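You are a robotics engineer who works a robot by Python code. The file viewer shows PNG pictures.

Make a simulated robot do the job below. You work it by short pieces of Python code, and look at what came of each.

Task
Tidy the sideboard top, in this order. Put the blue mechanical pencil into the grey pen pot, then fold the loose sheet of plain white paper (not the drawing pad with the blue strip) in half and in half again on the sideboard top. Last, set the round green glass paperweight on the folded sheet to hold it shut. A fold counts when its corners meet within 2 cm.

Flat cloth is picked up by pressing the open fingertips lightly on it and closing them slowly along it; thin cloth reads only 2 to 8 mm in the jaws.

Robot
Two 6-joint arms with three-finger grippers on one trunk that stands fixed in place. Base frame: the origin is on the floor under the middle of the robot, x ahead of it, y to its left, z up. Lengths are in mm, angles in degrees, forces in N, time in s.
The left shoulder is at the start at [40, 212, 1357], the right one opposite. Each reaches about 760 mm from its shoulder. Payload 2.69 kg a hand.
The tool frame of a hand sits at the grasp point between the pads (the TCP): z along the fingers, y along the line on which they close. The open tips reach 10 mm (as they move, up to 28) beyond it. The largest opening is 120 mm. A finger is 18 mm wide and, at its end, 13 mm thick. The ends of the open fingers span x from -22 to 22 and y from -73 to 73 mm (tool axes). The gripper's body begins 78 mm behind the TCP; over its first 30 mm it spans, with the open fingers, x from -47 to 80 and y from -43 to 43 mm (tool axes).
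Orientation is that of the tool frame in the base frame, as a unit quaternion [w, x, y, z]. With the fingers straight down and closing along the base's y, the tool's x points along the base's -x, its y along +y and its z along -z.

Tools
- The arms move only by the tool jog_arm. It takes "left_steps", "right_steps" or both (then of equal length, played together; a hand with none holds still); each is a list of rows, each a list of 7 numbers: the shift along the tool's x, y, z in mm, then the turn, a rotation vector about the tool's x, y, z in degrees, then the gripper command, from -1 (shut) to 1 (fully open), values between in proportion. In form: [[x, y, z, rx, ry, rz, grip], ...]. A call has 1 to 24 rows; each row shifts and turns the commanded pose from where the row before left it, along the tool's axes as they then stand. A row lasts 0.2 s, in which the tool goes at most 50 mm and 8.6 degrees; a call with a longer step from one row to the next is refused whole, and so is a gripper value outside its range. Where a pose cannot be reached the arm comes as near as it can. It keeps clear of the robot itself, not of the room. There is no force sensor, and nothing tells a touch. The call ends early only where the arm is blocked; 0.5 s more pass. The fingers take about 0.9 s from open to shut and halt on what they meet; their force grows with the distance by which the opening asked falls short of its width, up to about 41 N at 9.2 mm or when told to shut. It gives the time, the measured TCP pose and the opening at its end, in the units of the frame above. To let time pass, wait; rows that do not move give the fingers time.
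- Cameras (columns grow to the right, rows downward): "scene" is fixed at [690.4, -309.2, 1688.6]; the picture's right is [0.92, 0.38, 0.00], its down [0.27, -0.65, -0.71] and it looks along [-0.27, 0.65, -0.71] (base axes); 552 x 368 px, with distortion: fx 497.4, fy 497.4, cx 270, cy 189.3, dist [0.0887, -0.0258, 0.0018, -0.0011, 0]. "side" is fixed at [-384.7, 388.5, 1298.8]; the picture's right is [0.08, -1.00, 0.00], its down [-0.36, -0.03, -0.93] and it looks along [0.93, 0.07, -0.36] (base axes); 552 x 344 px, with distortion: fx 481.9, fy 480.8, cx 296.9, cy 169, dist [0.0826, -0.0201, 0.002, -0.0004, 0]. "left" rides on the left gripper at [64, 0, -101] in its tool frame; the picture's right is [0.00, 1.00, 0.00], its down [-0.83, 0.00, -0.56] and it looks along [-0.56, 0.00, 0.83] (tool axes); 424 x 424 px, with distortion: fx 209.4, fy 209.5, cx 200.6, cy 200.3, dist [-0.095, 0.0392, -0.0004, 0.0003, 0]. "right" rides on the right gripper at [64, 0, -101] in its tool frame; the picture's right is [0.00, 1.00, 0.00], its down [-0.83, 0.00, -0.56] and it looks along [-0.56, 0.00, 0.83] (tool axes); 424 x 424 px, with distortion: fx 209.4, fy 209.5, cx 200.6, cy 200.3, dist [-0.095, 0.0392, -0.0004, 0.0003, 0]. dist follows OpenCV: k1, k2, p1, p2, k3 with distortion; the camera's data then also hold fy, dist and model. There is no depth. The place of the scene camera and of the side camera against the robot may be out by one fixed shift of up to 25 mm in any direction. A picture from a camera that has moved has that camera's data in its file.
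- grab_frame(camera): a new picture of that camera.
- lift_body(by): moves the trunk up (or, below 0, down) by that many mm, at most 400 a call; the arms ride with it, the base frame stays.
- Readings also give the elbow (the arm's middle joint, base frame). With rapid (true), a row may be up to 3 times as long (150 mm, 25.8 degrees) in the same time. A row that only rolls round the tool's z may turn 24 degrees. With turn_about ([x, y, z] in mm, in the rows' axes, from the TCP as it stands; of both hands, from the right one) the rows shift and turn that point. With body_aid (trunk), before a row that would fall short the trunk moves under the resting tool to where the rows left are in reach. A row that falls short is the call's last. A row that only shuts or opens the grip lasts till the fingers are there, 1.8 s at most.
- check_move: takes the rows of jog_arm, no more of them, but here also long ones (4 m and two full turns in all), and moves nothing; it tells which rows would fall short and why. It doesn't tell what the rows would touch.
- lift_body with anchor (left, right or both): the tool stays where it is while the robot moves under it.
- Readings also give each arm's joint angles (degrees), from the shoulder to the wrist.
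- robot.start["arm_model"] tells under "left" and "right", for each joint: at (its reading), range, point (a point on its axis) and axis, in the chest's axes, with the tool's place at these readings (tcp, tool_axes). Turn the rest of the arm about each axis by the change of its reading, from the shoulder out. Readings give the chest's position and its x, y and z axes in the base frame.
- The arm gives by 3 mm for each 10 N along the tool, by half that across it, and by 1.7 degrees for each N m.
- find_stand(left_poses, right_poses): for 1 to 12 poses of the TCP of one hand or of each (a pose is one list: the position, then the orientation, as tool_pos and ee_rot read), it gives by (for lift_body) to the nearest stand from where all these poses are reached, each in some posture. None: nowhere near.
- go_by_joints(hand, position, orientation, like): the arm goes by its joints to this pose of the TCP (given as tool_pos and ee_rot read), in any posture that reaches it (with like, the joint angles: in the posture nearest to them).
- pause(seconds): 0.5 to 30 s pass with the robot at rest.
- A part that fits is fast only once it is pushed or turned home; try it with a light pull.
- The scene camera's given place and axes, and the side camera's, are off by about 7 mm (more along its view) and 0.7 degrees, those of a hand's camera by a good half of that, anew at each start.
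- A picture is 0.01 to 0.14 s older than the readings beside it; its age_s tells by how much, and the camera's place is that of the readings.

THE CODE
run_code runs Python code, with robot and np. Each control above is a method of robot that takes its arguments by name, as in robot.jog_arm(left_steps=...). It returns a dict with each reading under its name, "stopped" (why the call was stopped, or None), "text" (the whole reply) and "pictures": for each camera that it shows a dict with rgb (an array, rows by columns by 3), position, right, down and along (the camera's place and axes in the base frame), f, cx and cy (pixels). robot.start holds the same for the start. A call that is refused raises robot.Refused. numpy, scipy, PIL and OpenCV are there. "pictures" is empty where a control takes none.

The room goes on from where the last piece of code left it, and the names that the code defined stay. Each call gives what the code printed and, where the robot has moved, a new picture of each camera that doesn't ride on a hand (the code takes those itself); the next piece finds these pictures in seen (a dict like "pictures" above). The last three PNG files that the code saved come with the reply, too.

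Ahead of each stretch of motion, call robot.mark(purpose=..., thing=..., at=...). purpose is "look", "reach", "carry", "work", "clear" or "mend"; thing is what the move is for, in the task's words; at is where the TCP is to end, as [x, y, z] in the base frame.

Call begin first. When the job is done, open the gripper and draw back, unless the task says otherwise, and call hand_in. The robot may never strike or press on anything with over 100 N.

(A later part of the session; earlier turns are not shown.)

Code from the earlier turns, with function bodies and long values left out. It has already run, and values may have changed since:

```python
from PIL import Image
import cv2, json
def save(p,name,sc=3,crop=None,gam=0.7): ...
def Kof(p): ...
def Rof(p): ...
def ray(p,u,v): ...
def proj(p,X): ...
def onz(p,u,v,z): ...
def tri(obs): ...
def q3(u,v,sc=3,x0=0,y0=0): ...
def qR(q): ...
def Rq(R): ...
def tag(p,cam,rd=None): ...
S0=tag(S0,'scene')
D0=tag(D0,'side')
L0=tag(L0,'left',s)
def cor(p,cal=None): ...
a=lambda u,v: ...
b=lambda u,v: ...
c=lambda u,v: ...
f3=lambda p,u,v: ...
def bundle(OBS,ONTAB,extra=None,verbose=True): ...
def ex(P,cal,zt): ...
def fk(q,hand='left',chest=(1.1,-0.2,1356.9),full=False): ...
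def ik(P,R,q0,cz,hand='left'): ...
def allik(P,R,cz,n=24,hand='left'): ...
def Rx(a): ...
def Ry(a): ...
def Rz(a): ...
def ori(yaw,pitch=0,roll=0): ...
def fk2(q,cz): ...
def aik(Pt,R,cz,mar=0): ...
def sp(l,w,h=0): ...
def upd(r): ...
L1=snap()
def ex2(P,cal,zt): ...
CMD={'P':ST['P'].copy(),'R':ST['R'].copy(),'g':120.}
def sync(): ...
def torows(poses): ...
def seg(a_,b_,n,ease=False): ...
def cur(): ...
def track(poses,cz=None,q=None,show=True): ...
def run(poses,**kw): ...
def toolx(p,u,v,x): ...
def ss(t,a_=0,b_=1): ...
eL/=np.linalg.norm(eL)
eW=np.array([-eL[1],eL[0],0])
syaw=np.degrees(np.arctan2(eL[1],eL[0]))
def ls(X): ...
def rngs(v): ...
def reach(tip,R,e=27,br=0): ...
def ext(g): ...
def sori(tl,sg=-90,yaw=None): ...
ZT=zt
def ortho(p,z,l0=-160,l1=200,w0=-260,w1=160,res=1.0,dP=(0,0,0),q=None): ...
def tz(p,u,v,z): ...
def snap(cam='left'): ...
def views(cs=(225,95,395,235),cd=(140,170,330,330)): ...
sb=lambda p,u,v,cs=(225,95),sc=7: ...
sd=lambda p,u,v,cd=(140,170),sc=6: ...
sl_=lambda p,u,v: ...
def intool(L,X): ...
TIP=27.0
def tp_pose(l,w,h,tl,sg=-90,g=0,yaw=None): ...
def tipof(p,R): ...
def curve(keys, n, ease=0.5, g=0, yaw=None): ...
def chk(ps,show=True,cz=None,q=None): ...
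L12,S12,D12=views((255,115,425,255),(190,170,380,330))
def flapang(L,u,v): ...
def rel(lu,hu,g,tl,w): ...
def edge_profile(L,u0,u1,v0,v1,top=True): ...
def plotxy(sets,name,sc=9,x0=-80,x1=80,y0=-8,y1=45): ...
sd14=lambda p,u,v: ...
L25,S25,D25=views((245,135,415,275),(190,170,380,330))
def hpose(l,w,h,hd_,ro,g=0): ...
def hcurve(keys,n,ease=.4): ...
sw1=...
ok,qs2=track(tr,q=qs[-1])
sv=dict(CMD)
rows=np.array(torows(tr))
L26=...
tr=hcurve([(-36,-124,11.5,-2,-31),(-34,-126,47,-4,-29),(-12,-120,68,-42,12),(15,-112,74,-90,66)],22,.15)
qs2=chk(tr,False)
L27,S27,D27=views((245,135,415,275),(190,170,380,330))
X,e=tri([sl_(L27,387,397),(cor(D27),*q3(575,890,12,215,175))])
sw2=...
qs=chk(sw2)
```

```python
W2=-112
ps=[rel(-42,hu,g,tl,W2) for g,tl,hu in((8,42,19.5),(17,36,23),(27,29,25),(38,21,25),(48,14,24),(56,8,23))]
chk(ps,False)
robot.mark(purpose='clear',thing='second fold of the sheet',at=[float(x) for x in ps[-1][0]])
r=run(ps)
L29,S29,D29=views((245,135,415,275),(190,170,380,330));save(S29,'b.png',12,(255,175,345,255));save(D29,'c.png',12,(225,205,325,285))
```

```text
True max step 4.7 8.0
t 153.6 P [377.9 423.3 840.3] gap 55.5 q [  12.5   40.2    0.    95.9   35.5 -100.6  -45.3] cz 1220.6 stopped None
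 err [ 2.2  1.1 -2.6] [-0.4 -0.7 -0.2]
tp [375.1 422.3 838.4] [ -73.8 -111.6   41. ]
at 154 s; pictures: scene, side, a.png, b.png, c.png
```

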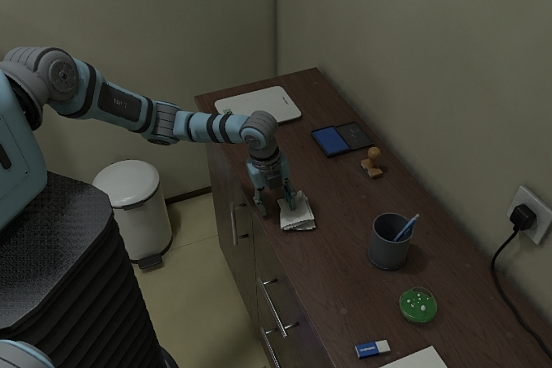

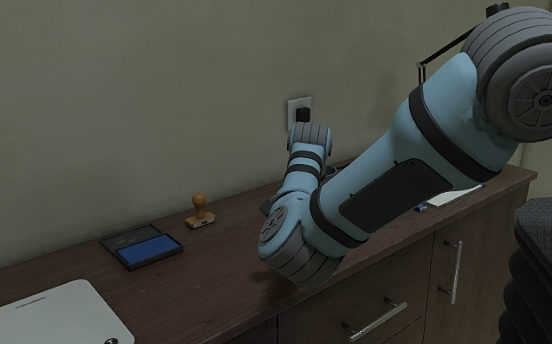

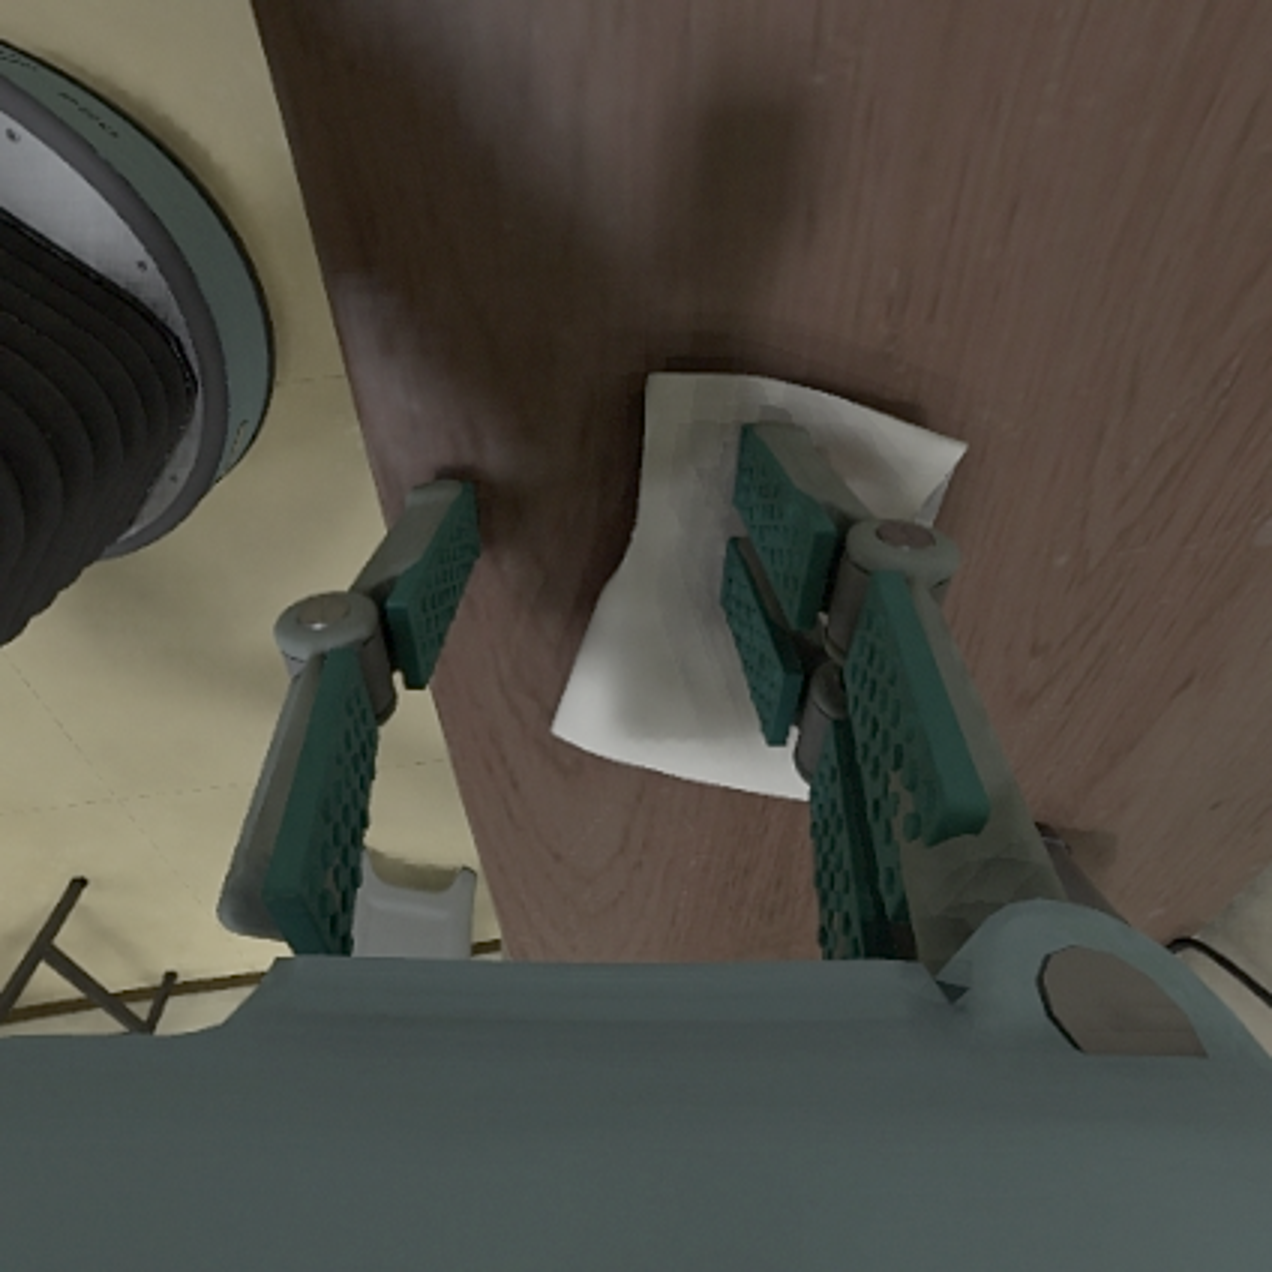

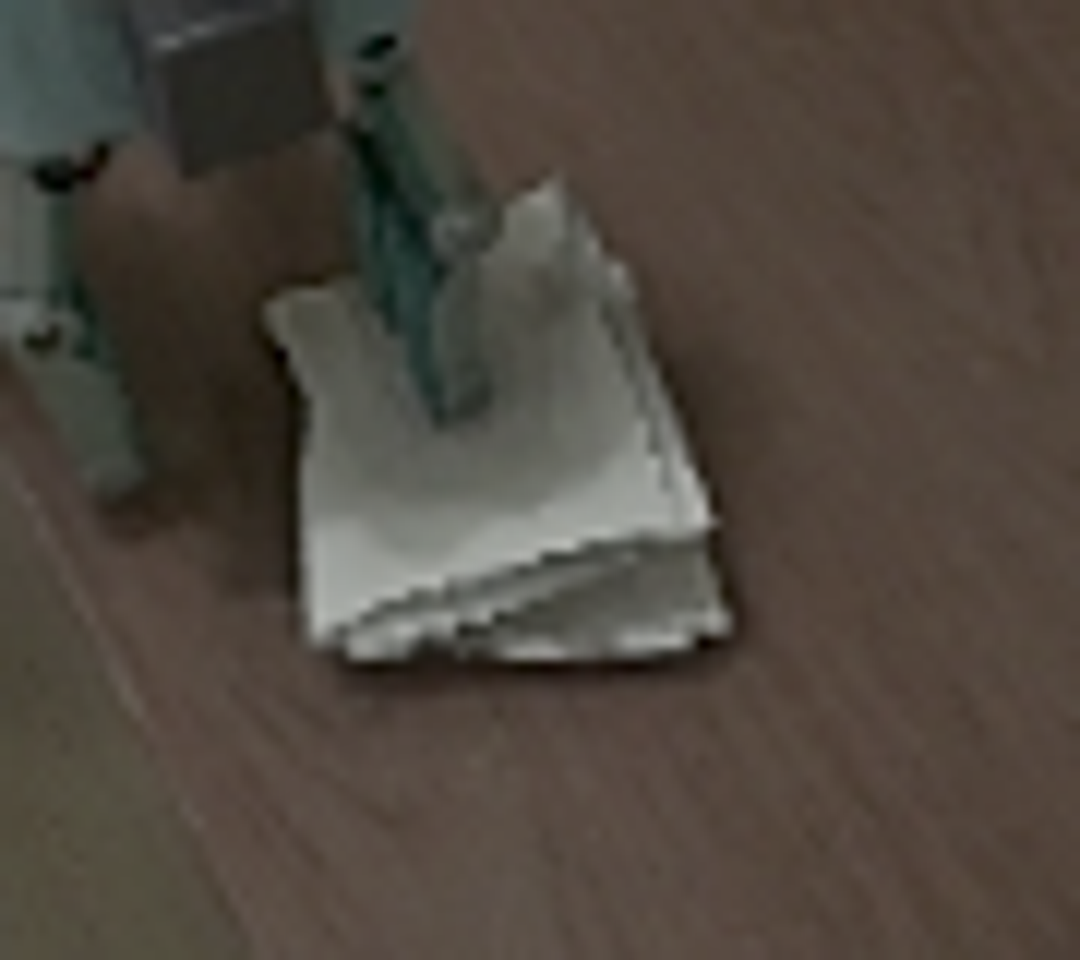

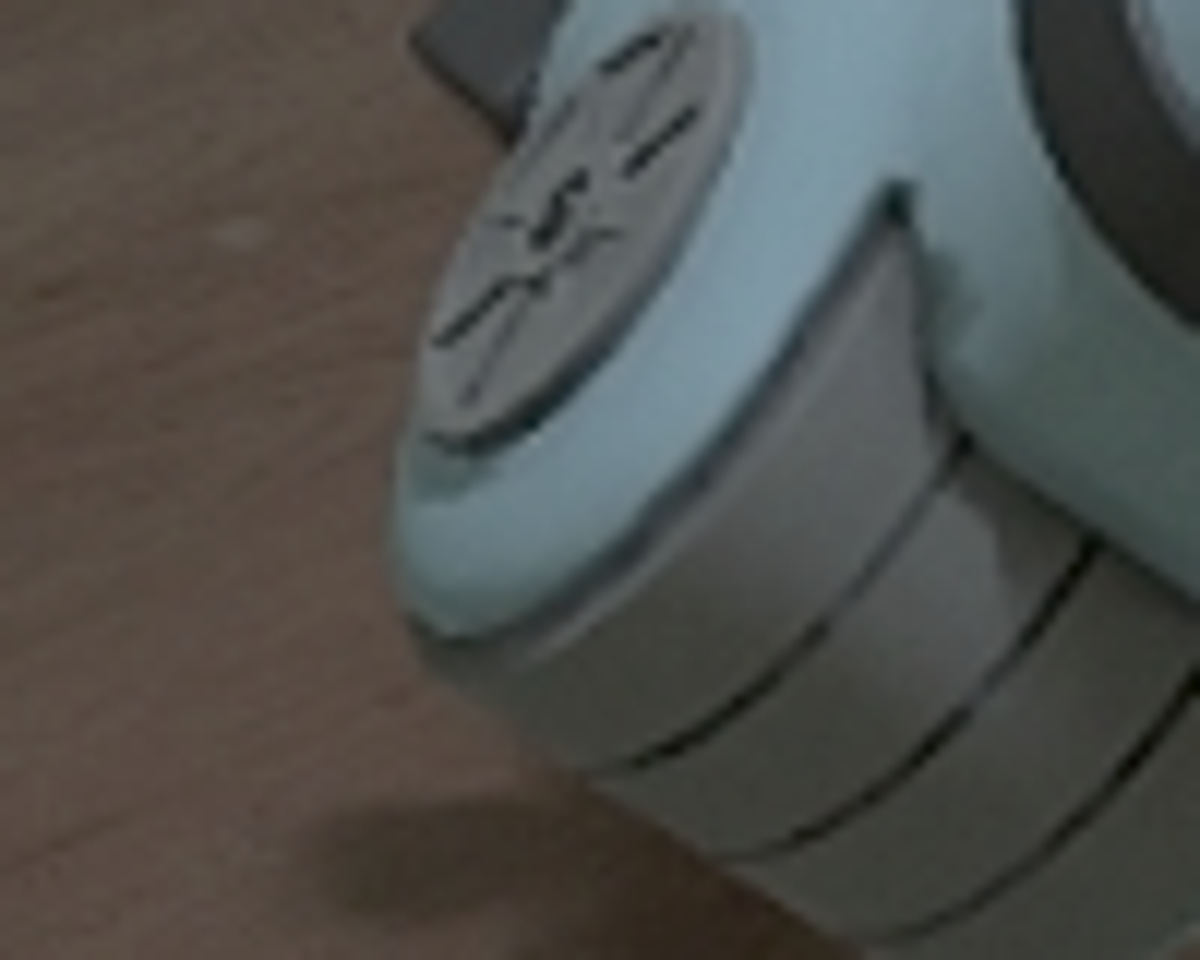

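```python
s12=lambda p,u,v,o=(255,175):(cor(p),*q3(u,v,12,*o))
for n,o in {'apexL':[sl_(L29,648,374),s12(S29,265,312)],'apexR':[sl_(L29,552,733),s12(S29,312,645)],'topL':[sl_(L29,968,445),s12(S29,557,175)]}.items():
    X,e=tri(o);print(n,ls(X),e)
for n,uv,h in(('botR',(735,630),3),('topR',(717,522),30),('topR',(717,522),22),('topR2',(675,525),30),('botL?',(625,270),5)): print(n,h,ls(onz(cor(S29),*q3(*uv,12,255,175),ZT+h)))
R=L29['tR'];print('upper tip',ls(L29['tp']+R@[0,28,26.6]),'near',ls(L29['tp']+R@[0,-28,26.6]), 'cmd',ls(CMD['P']))
o1=ortho(S29,ZT+3,-120,60,-220,-40,.25);o2=ortho(L29,ZT+8,-120,60,-220,-40,.25)
save(np.concatenate([o1,o2],1),'a.png',1)
```

```text
apexL [-59.4 -82.    6.5] [0.1, 0.1]
apexR [ -83.9 -175.3   14.8] [0.2, 0.2]
topL [  0.3 -90.3  32.8] [0.1, 0.1]
botR 3 [  -2.  -190.5    3. ]
topR 30 [  -4.9 -185.2   30. ]
topR 22 [  -1.7 -178.8   22. ]
topR2 30 [ -12.7 -183.2   30. ]
botL? 5 [ 14.3 -95.1   5. ]
upper tip [ -42.3 -112.    18.7] near [ -97.7 -111.9   10.6] cmd [ -73.4 -112.    45.5]
at 154 s; pictures: a.png
```

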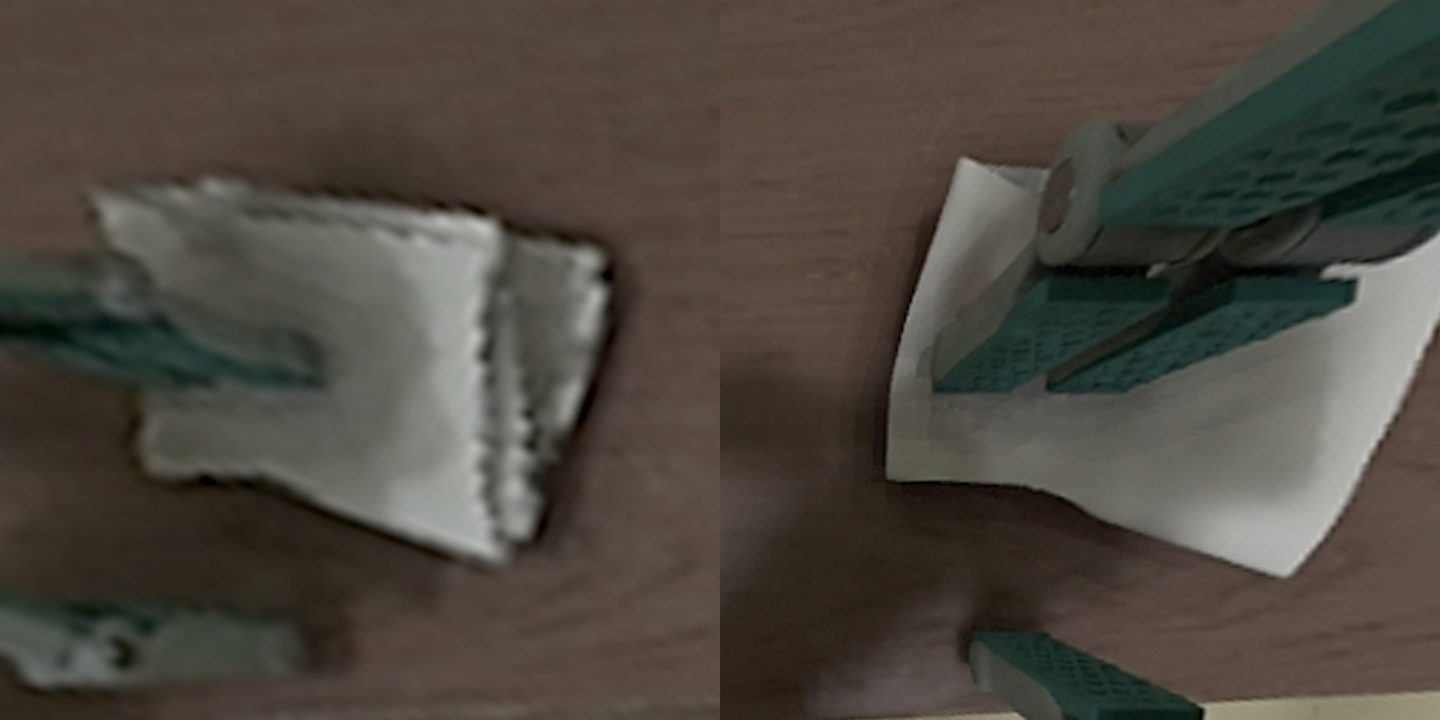

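```python
def ppose(lu,w,hu,g,hd_,tl=0):
    R=ori(syaw+hd_,0,tl);return (sp(lu,w,hu)-g/2*R[:,1]-ext(g)*R[:,2],R,g)
# commanded z runs about 3.5 mm above the measured one here
ps=[ppose(-48,-110,24,48,-92,5),ppose(-56,-106,23,38,-95,2),ppose(-63,-103,20,30,-98,0),ppose(-64,-102,17,28,-98,0)]
chk(ps)
robot.mark(purpose='work',thing='second crease of the sheet, pressed flat',at=[float(x) for x in ppose(-64,-102,5,28,-98)[0]])
r=run(ps)
L30,S30,D30=views((245,135,415,275),(190,170,380,330));save(S30,'b.png',12,(255,175,345,255));save(ortho(L30,ZT+8,-120,60,-220,-40,.2),'c.png',1)
R=L30['tR'];print('upper tip',ls(L30['tp']+R@[0,14,28]),'near',ls(L30['tp']+R@[0,-14,28]))
```

```text
0 [373.1 423.8 846.6] [  14.7   41.     0.    93.8   38.2 -103.9  -48.1] dq 3 elb z 1014
1 [368.6 426.3 847.6] [  16.    41.7    0.    91.3   40.7 -105.3  -52.3] dq 4 elb z 1018
2 [364.9 427.5 845.4] [  16.6   41.9    0.    89.3   41.7 -106.1  -56.2] dq 4 elb z 1019
3 [364.4 428.1 842.4] [  16.3   41.8    0.    89.    41.6 -105.6  -56.5] dq 1 elb z 1019
True max step 5.2 4.2
t 155.5 P [364.7 428.  840.9] gap 27.6 q [  16.1   41.7    0.    88.8   41.6 -104.8  -56.4] cz 1220.6 stopped None
 err [ 0.3 -0.1 -1.5] [-0.1 -0.5  0.2]
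tp [362.6 428.3 840.3] [-79.  -98.8  42.9]
upper tip [ -65.  -100.8   14.9] near [-92.7 -97.1  14.8]
at 156 s; pictures: scene, side, a.png, b.png, c.png
```

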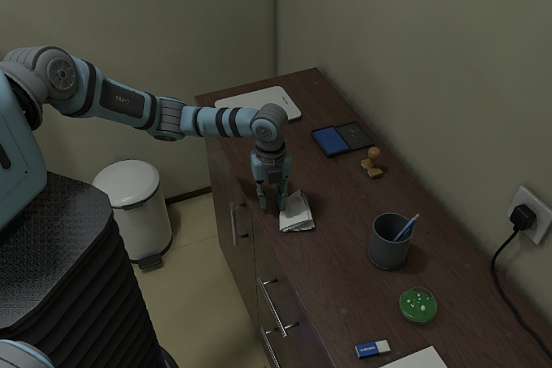

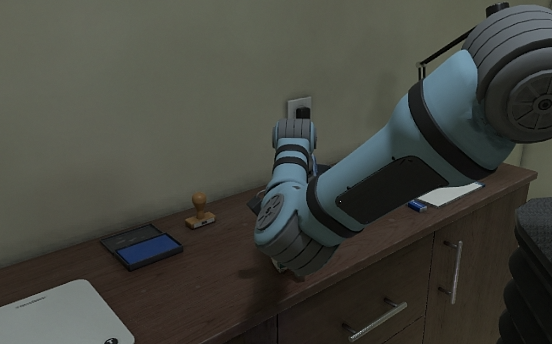

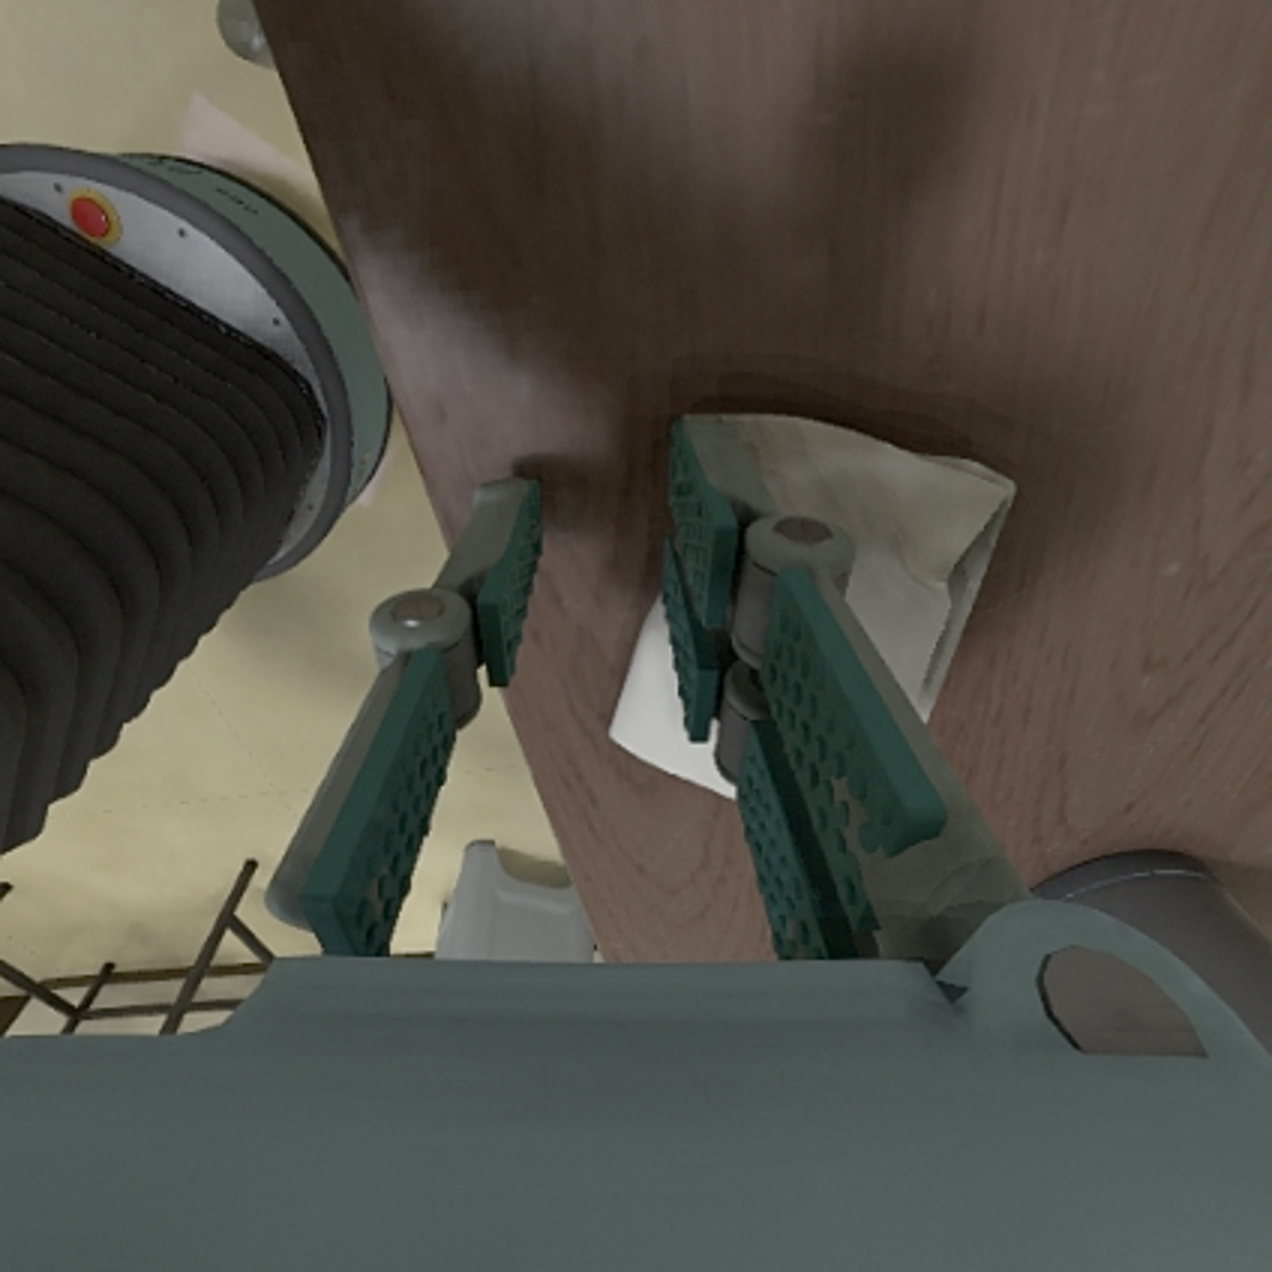

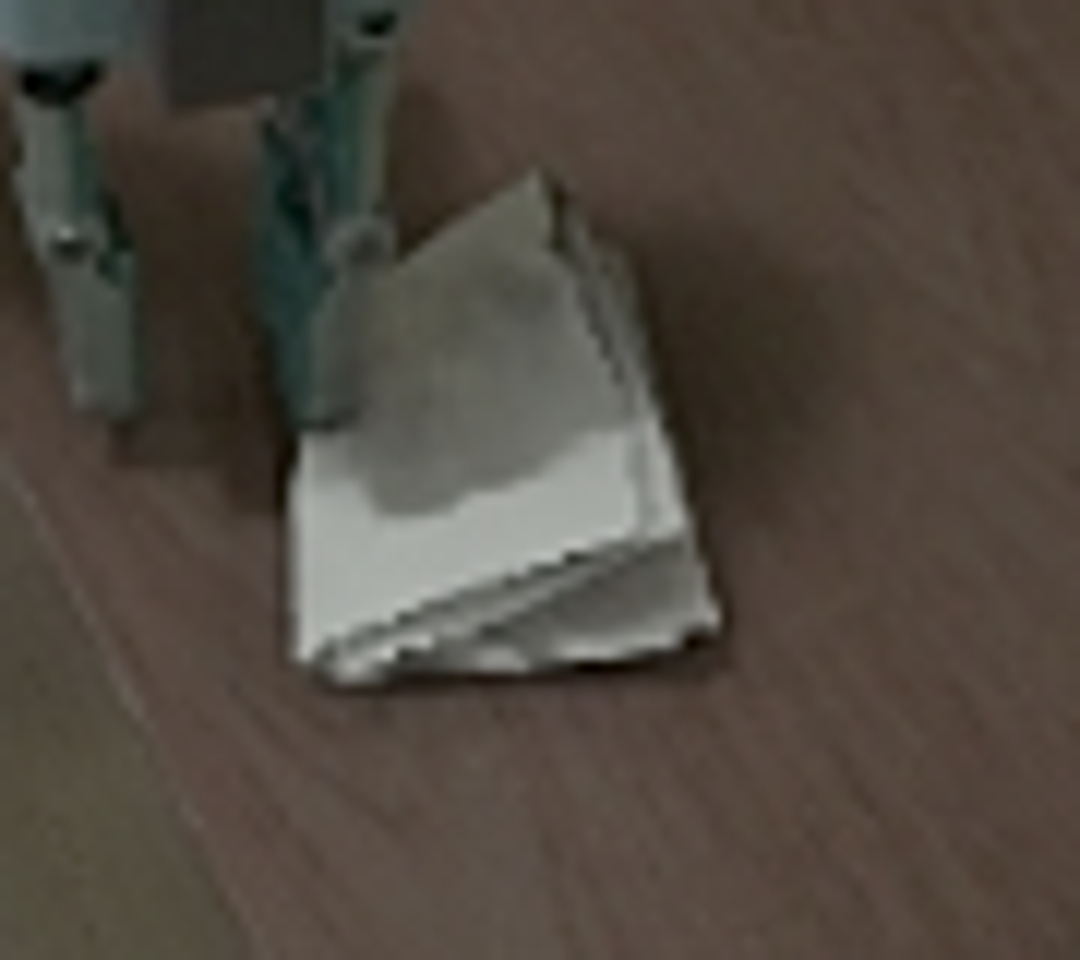

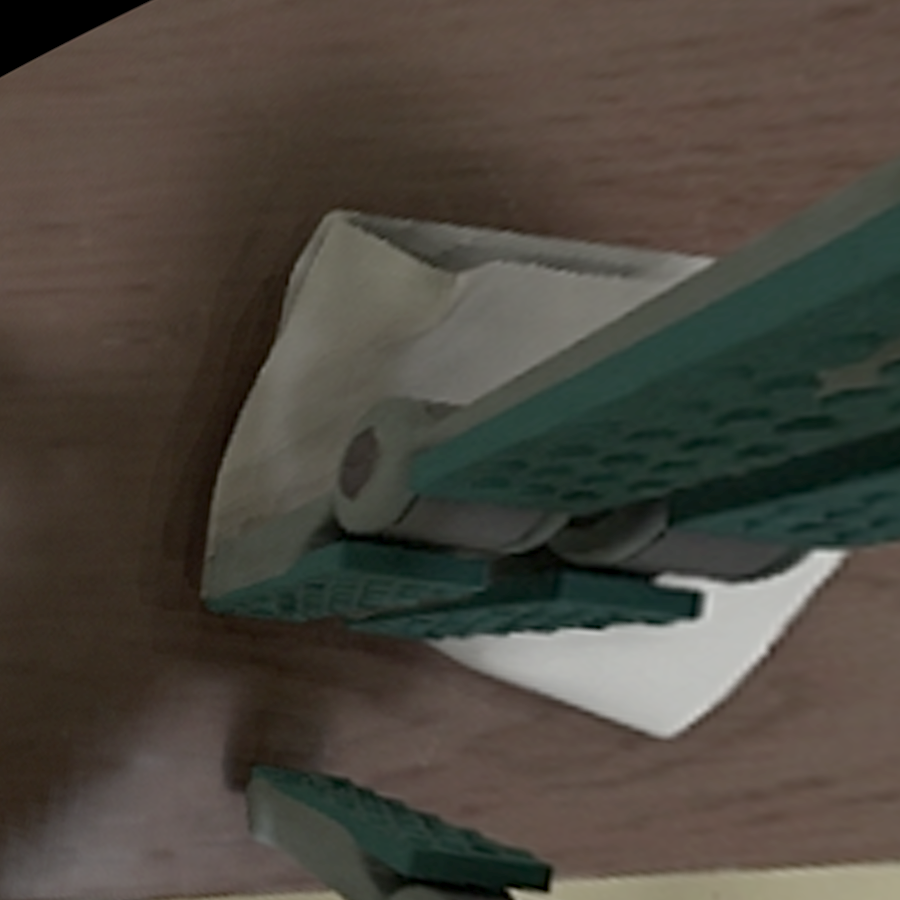

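```python
p0=CMD['P'].copy();Rc=CMD['R'].copy()
ps=[(p0+1.5*eL*min(1,k/6)+[0,0,-k],Rc,28) for k in(5,9,11.5,13)]
r=run(ps)
L31,S31,D31=views((245,135,415,275),(190,170,380,330));save(S31,'b.png',12,(255,175,345,255));save(ortho(L31,ZT+8,-120,60,-220,-40,.2),'c.png',1)
R=L31['tR'];print('upper tip',ls(L31['tp']+R@[0,14,28]),'near',ls(L31['tp']+R@[0,-14,28]))
```

```text
t 156.8 P [366.8 429.3 831.7] gap 27.6 q [  16.    40.5    0.    86.9   40.1 -103.   -57.6] cz 1220.7 stopped None
 err [1.3 0.2 2.3] [ 0.  -0.7  0.2]
tp [364.8 428.  829.4] [ -77.6 -100.5   32. ]
upper tip [ -63.5 -102.6    4.1] near [-91.2 -98.8   3.8]
at 157 s; pictures: scene, side, a.png, b.png, c.png
```

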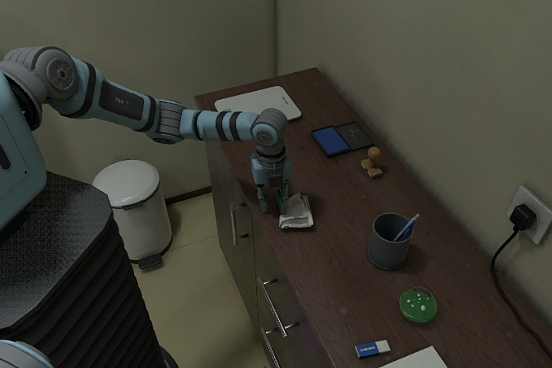

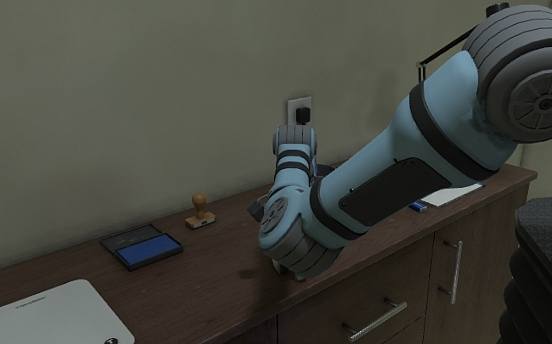

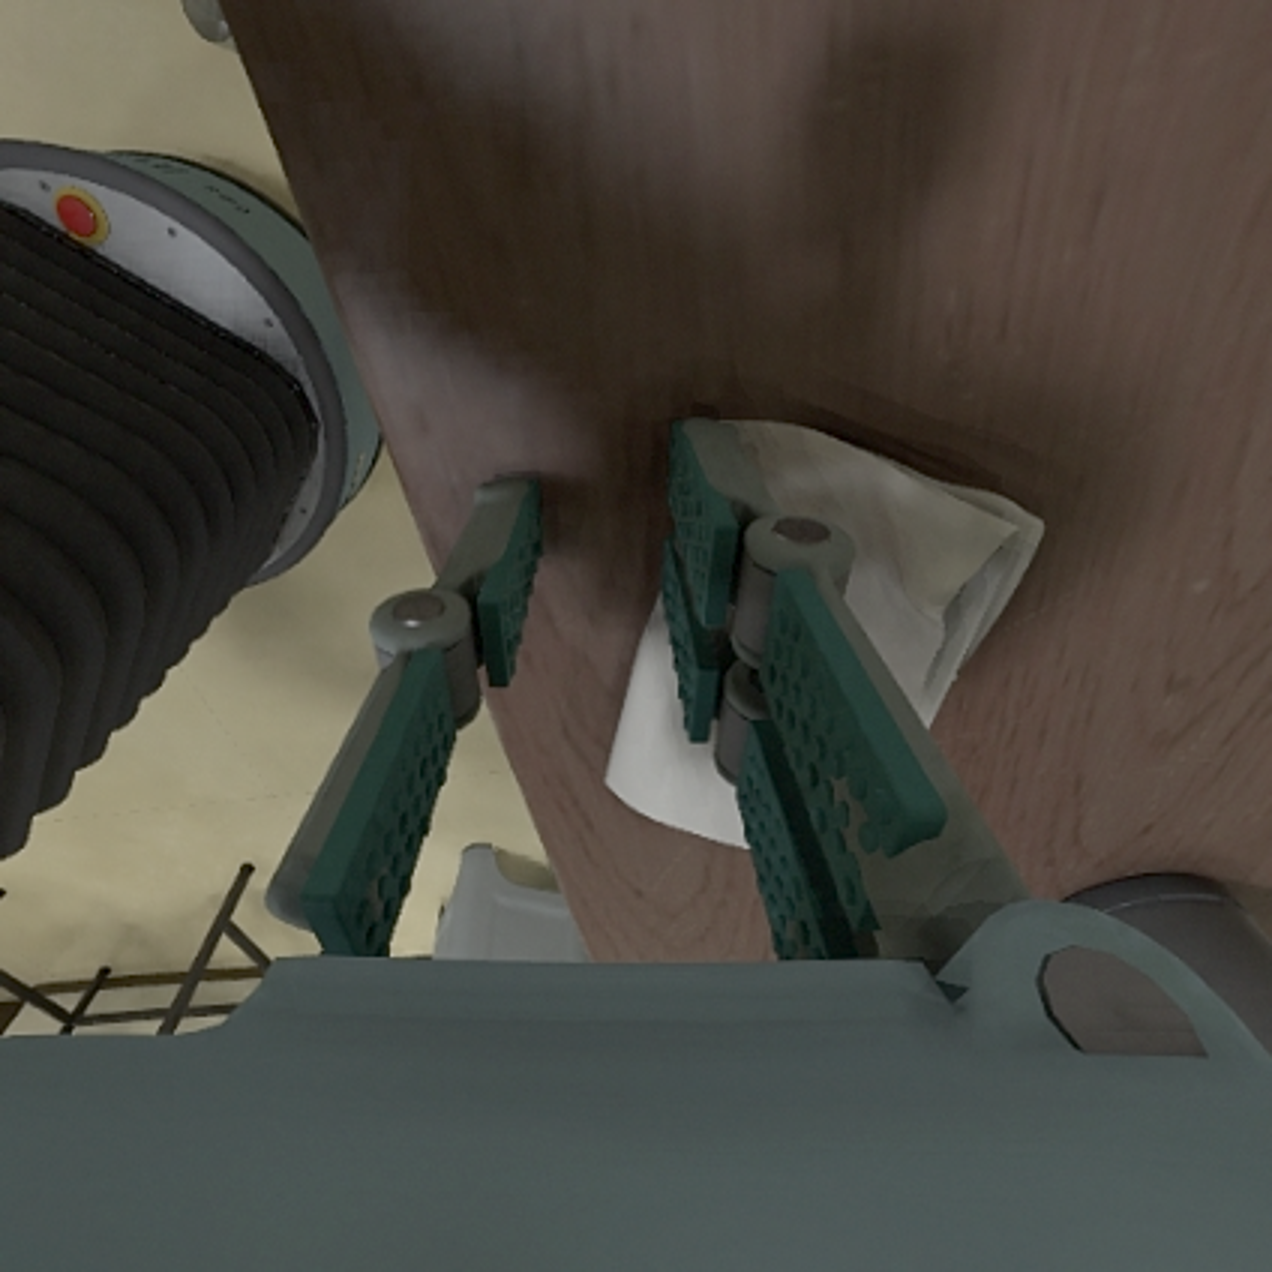

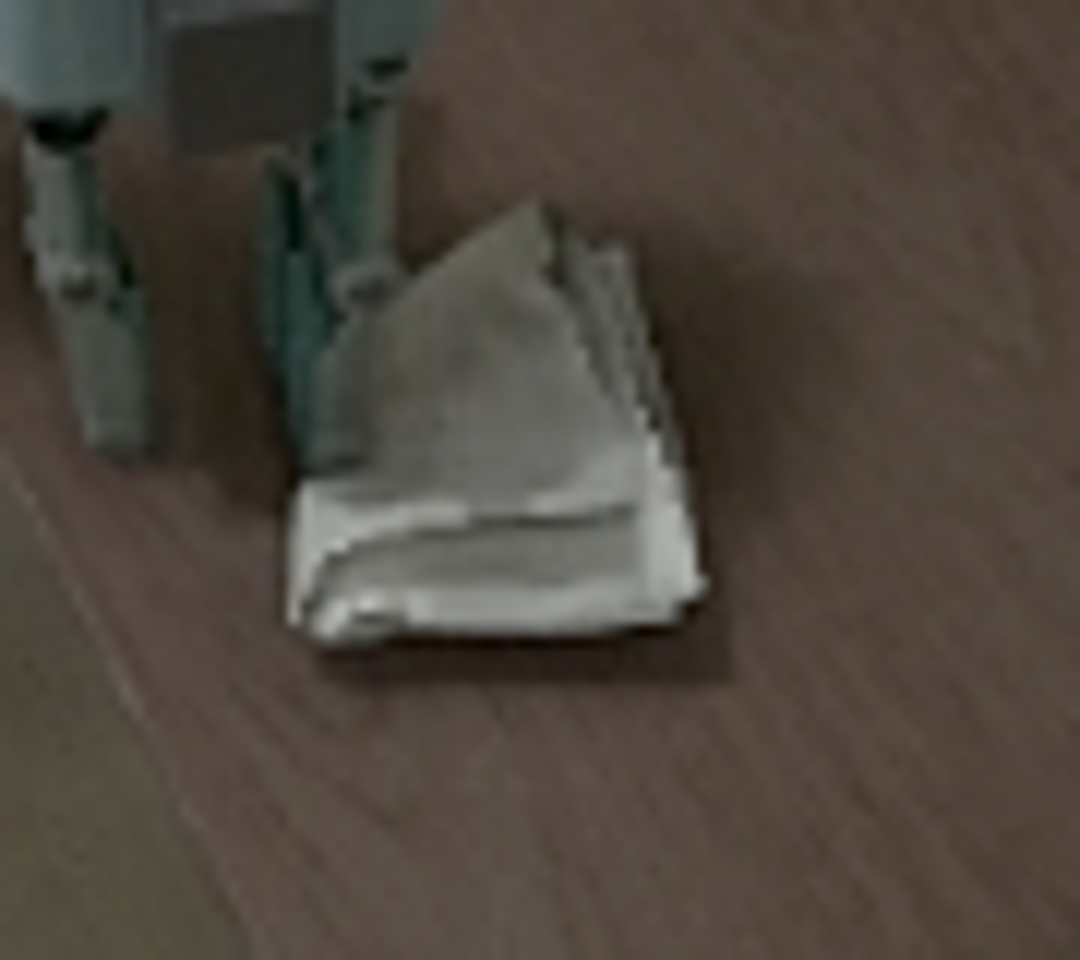

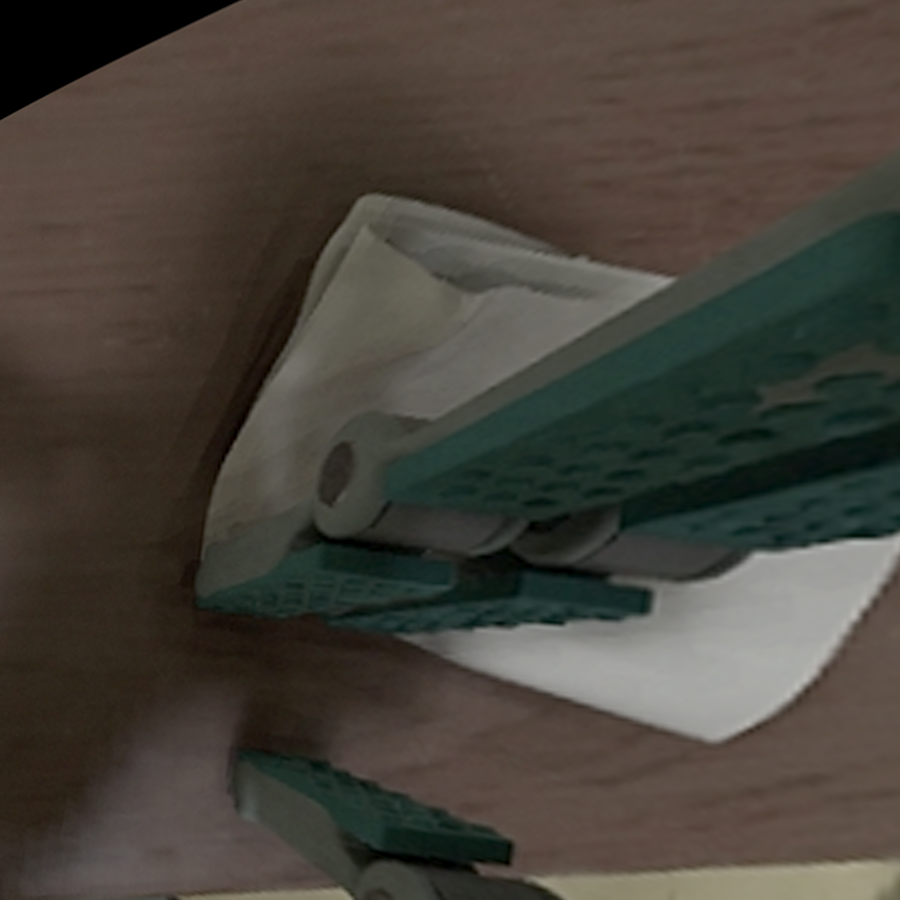

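```python
p0=CMD['P'].copy()
ps=[(p0+[0,0,k]-w*eW,Rc,28) for k,w in((6,0),(16,0),(26,4),(31,10))]
chk(ps)
r=run(ps)
L32,S32,D32=views((245,135,415,275),(190,170,380,330));save(S32,'b.png',12,(255,175,345,255));save(ortho(L32,ZT+8,-120,60,-220,-40,.2),'c.png',1)
```

```text
0 [365.5 429.1 835.4] [  16.3   41.1    0.    87.6   40.7 -104.5  -57.4] dq 1 elb z 1016
1 [365.5 429.1 845.4] [  16.8   41.9    0.    88.9   41.7 -106.   -56.5] dq 1 elb z 1020
2 [368.2 426.2 855.4] [  18.    41.9    0.    89.9   41.9 -107.9  -55.8] dq 2 elb z 1022
3 [372.2 421.7 860.4] [  19.2   41.1    0.    90.2   41.1 -109.4  -55.6] dq 1 elb z 1021
True max step 10.8 0.0
t 158.1 P [371.  421.4 858.6] gap 27.6 q [  18.9   41.1    0.    90.1   41.3 -108.5  -55.5] cz 1220.6 stopped None
 err [-1.2 -0.3 -1.8] [-0.2 -0.4  0.1]
tp [370.8 421.7 860.3] [ -77.4 -109.1   62.8]
at 158 s; pictures: scene, side, a.png, b.png, c.png
```

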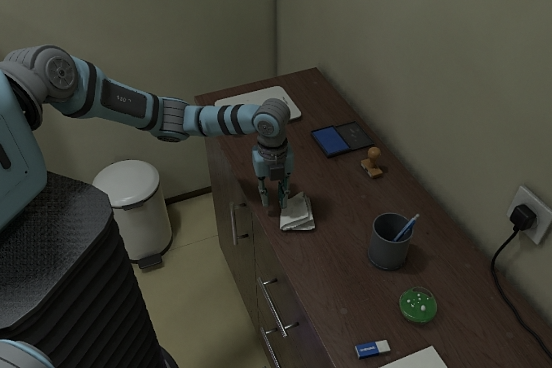

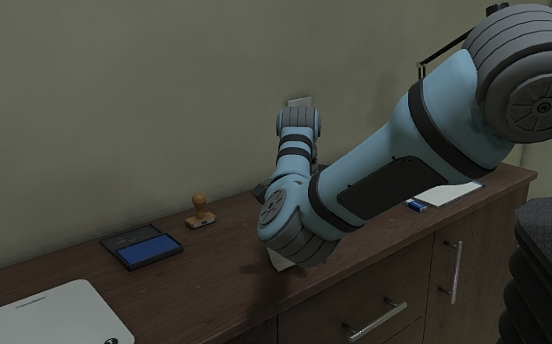

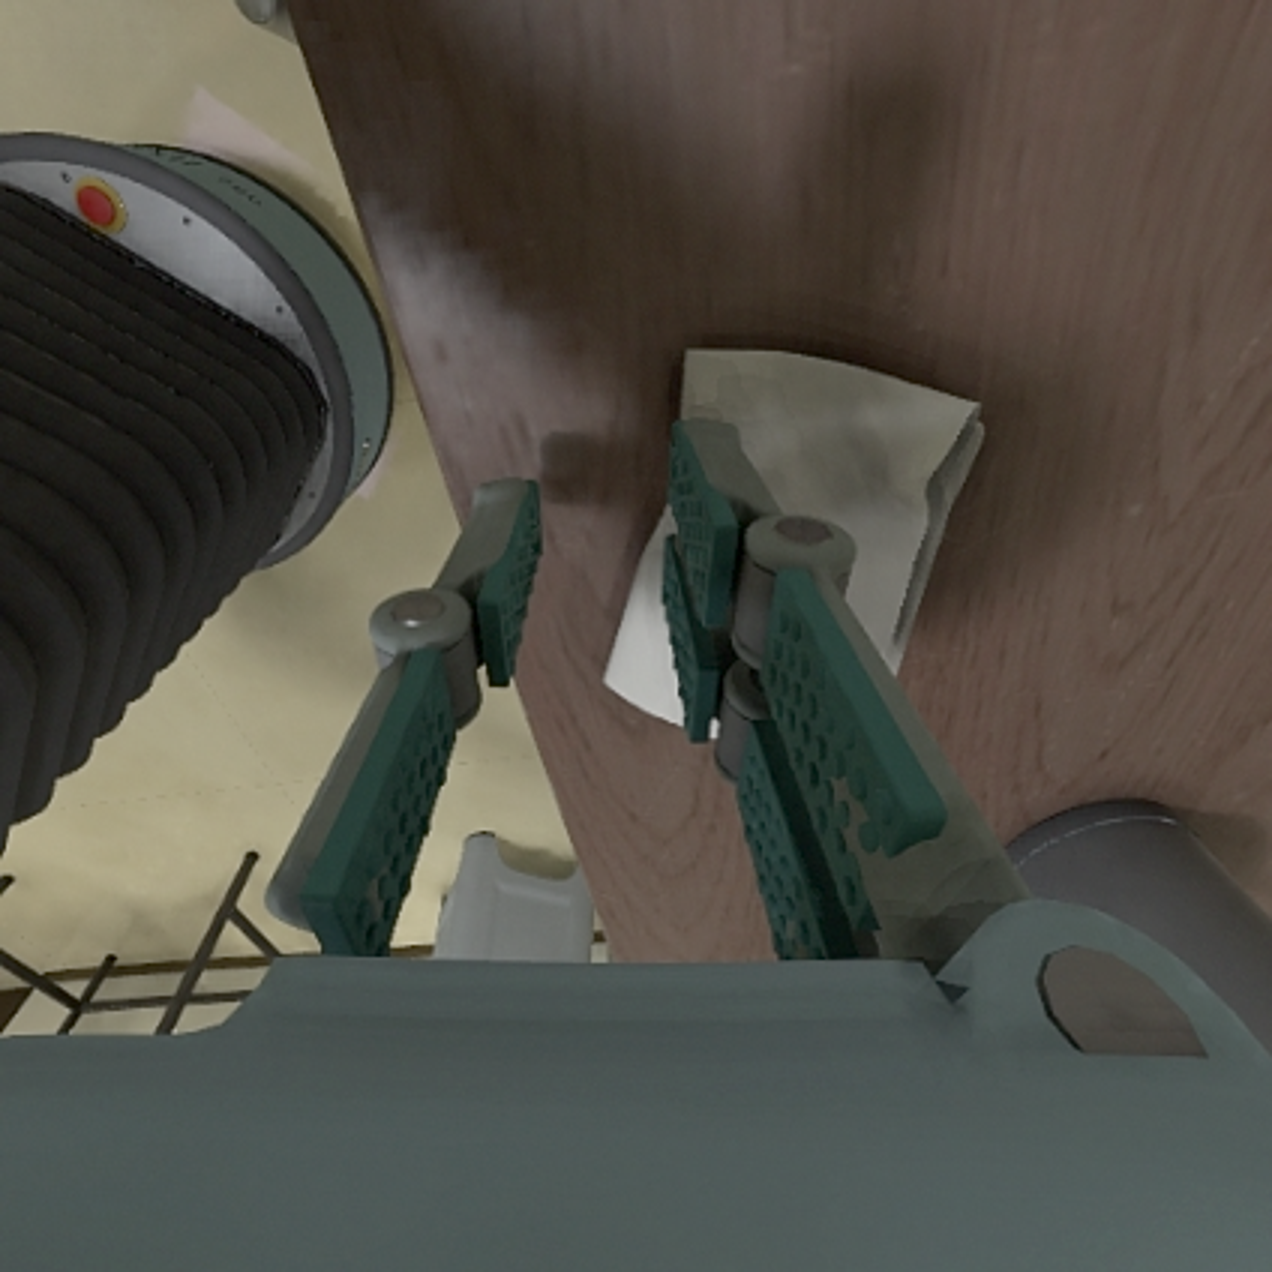

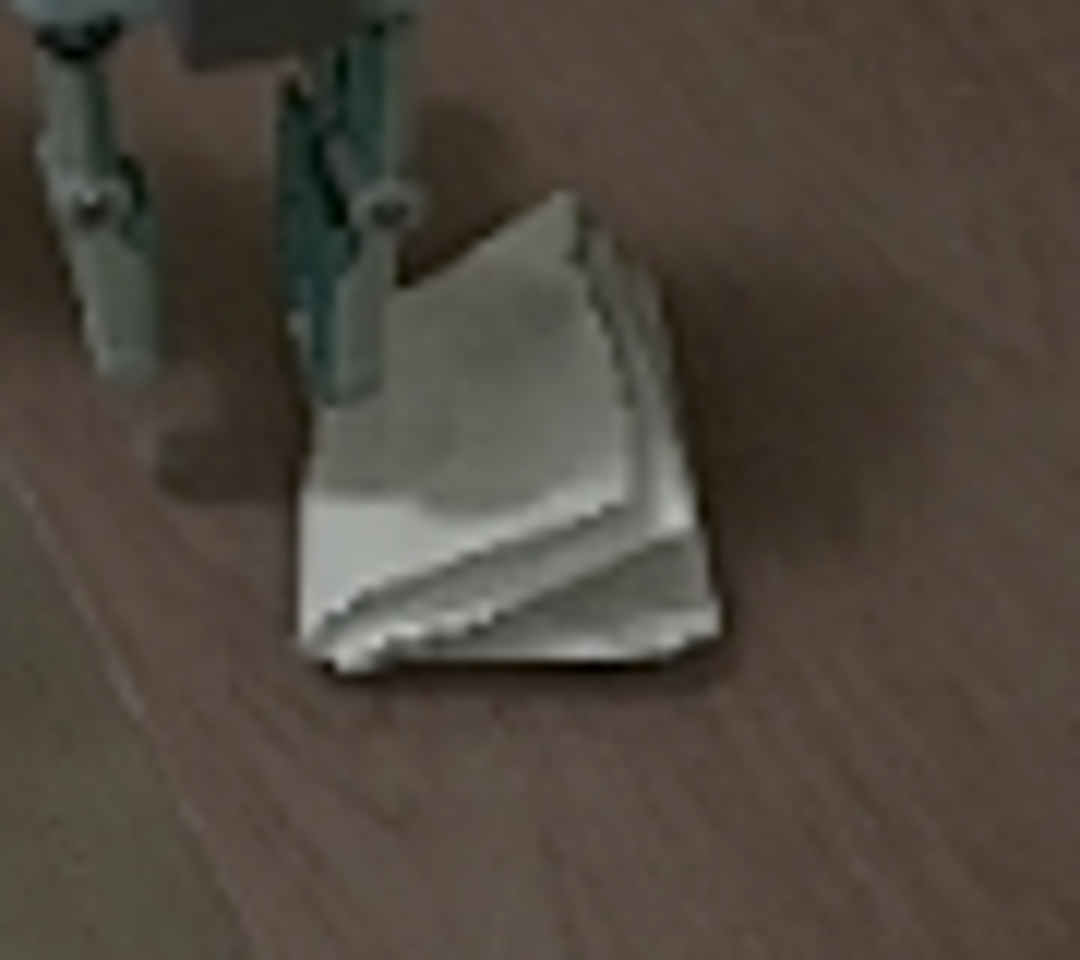

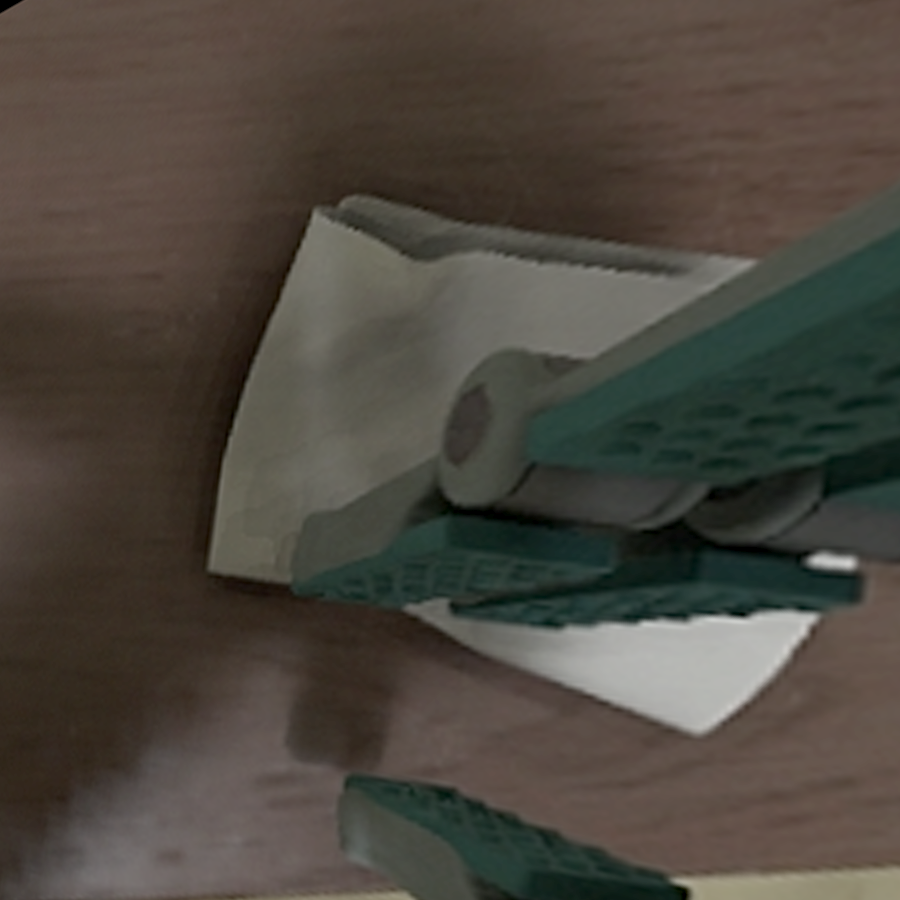

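```python
def sph_outline(p,Cc,rad,n=60):
    q=cor(p);d=Cc-q['position'];D=np.linalg.norm(d);d/=D;a_=np.cross(d,[0,0,1]);a_/=np.linalg.norm(a_);b_=np.cross(d,a_);al=np.arcsin(rad/D);t=np.linspace(0,2*np.pi,n)
    return proj(q,q['position']+200*(np.cos(al)*d+np.sin(al)*(np.cos(t)[:,None]*a_+np.sin(t)[:,None]*b_)))
def tile(p,Cc,rad,size=400,half=None):
    o=sph_outline(p,Cc,rad);c0=o.mean(0);half=half or int(np.ptp(o,axis=0).max()*.75);sc=size/(2*half)
    M=np.array([[sc,0,-(c0[0]-half)*sc],[0,sc,-(c0[1]-half)*sc]]);im=cv2.warpAffine((255*(p['rgb']/255.)**.6).astype(np.uint8),M,(size,size),flags=cv2.INTER_CUBIC)
    for x,y in o: cv2.circle(im,(int((x-c0[0]+half)*sc),int((y-c0[1]+half)*sc)),1,(255,0,0),-1)
    return im
PW=np.array([735.5,281,824.]);PR=33
ims=[tile(p,PW,PR) for p in(S0,D0,L0,L1,L12,L25,L26,L27)]
Image.fromarray(np.concatenate([np.concatenate(ims[:4],1),np.concatenate(ims[4:],1)],0)).save('a.png')
for n,o in {'apexL':[sl_(L32,686,349),s12(S32,285,320)],'apexR':[sl_(L32,604,683),s12(S32,303,652)],'topL':[sl_(L32,980,402),s12(S32,570,188)],'botL':[sl_(L32,984,426),s12(S32,650,268)]}.items():
    X,e=tri(o);print(n,ls(X),e)
print('botR',ls(onz(cor(S32),*q3(720,632,12,255,175),ZT+3)))
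```

```text
apexL [-54.4 -82.4   2.8] [0.9, 0.9]
apexR [ -85.9 -175.6   13.9] [0.2, 0.2]
topL [  2.9 -93.7  32.6] [1.3, 1.3]
botL [  15.4 -105.8   16.1] [0.5, 0.5]
botR [  -4.9 -189.9    3. ]
at 158 s; pictures: a.png
```

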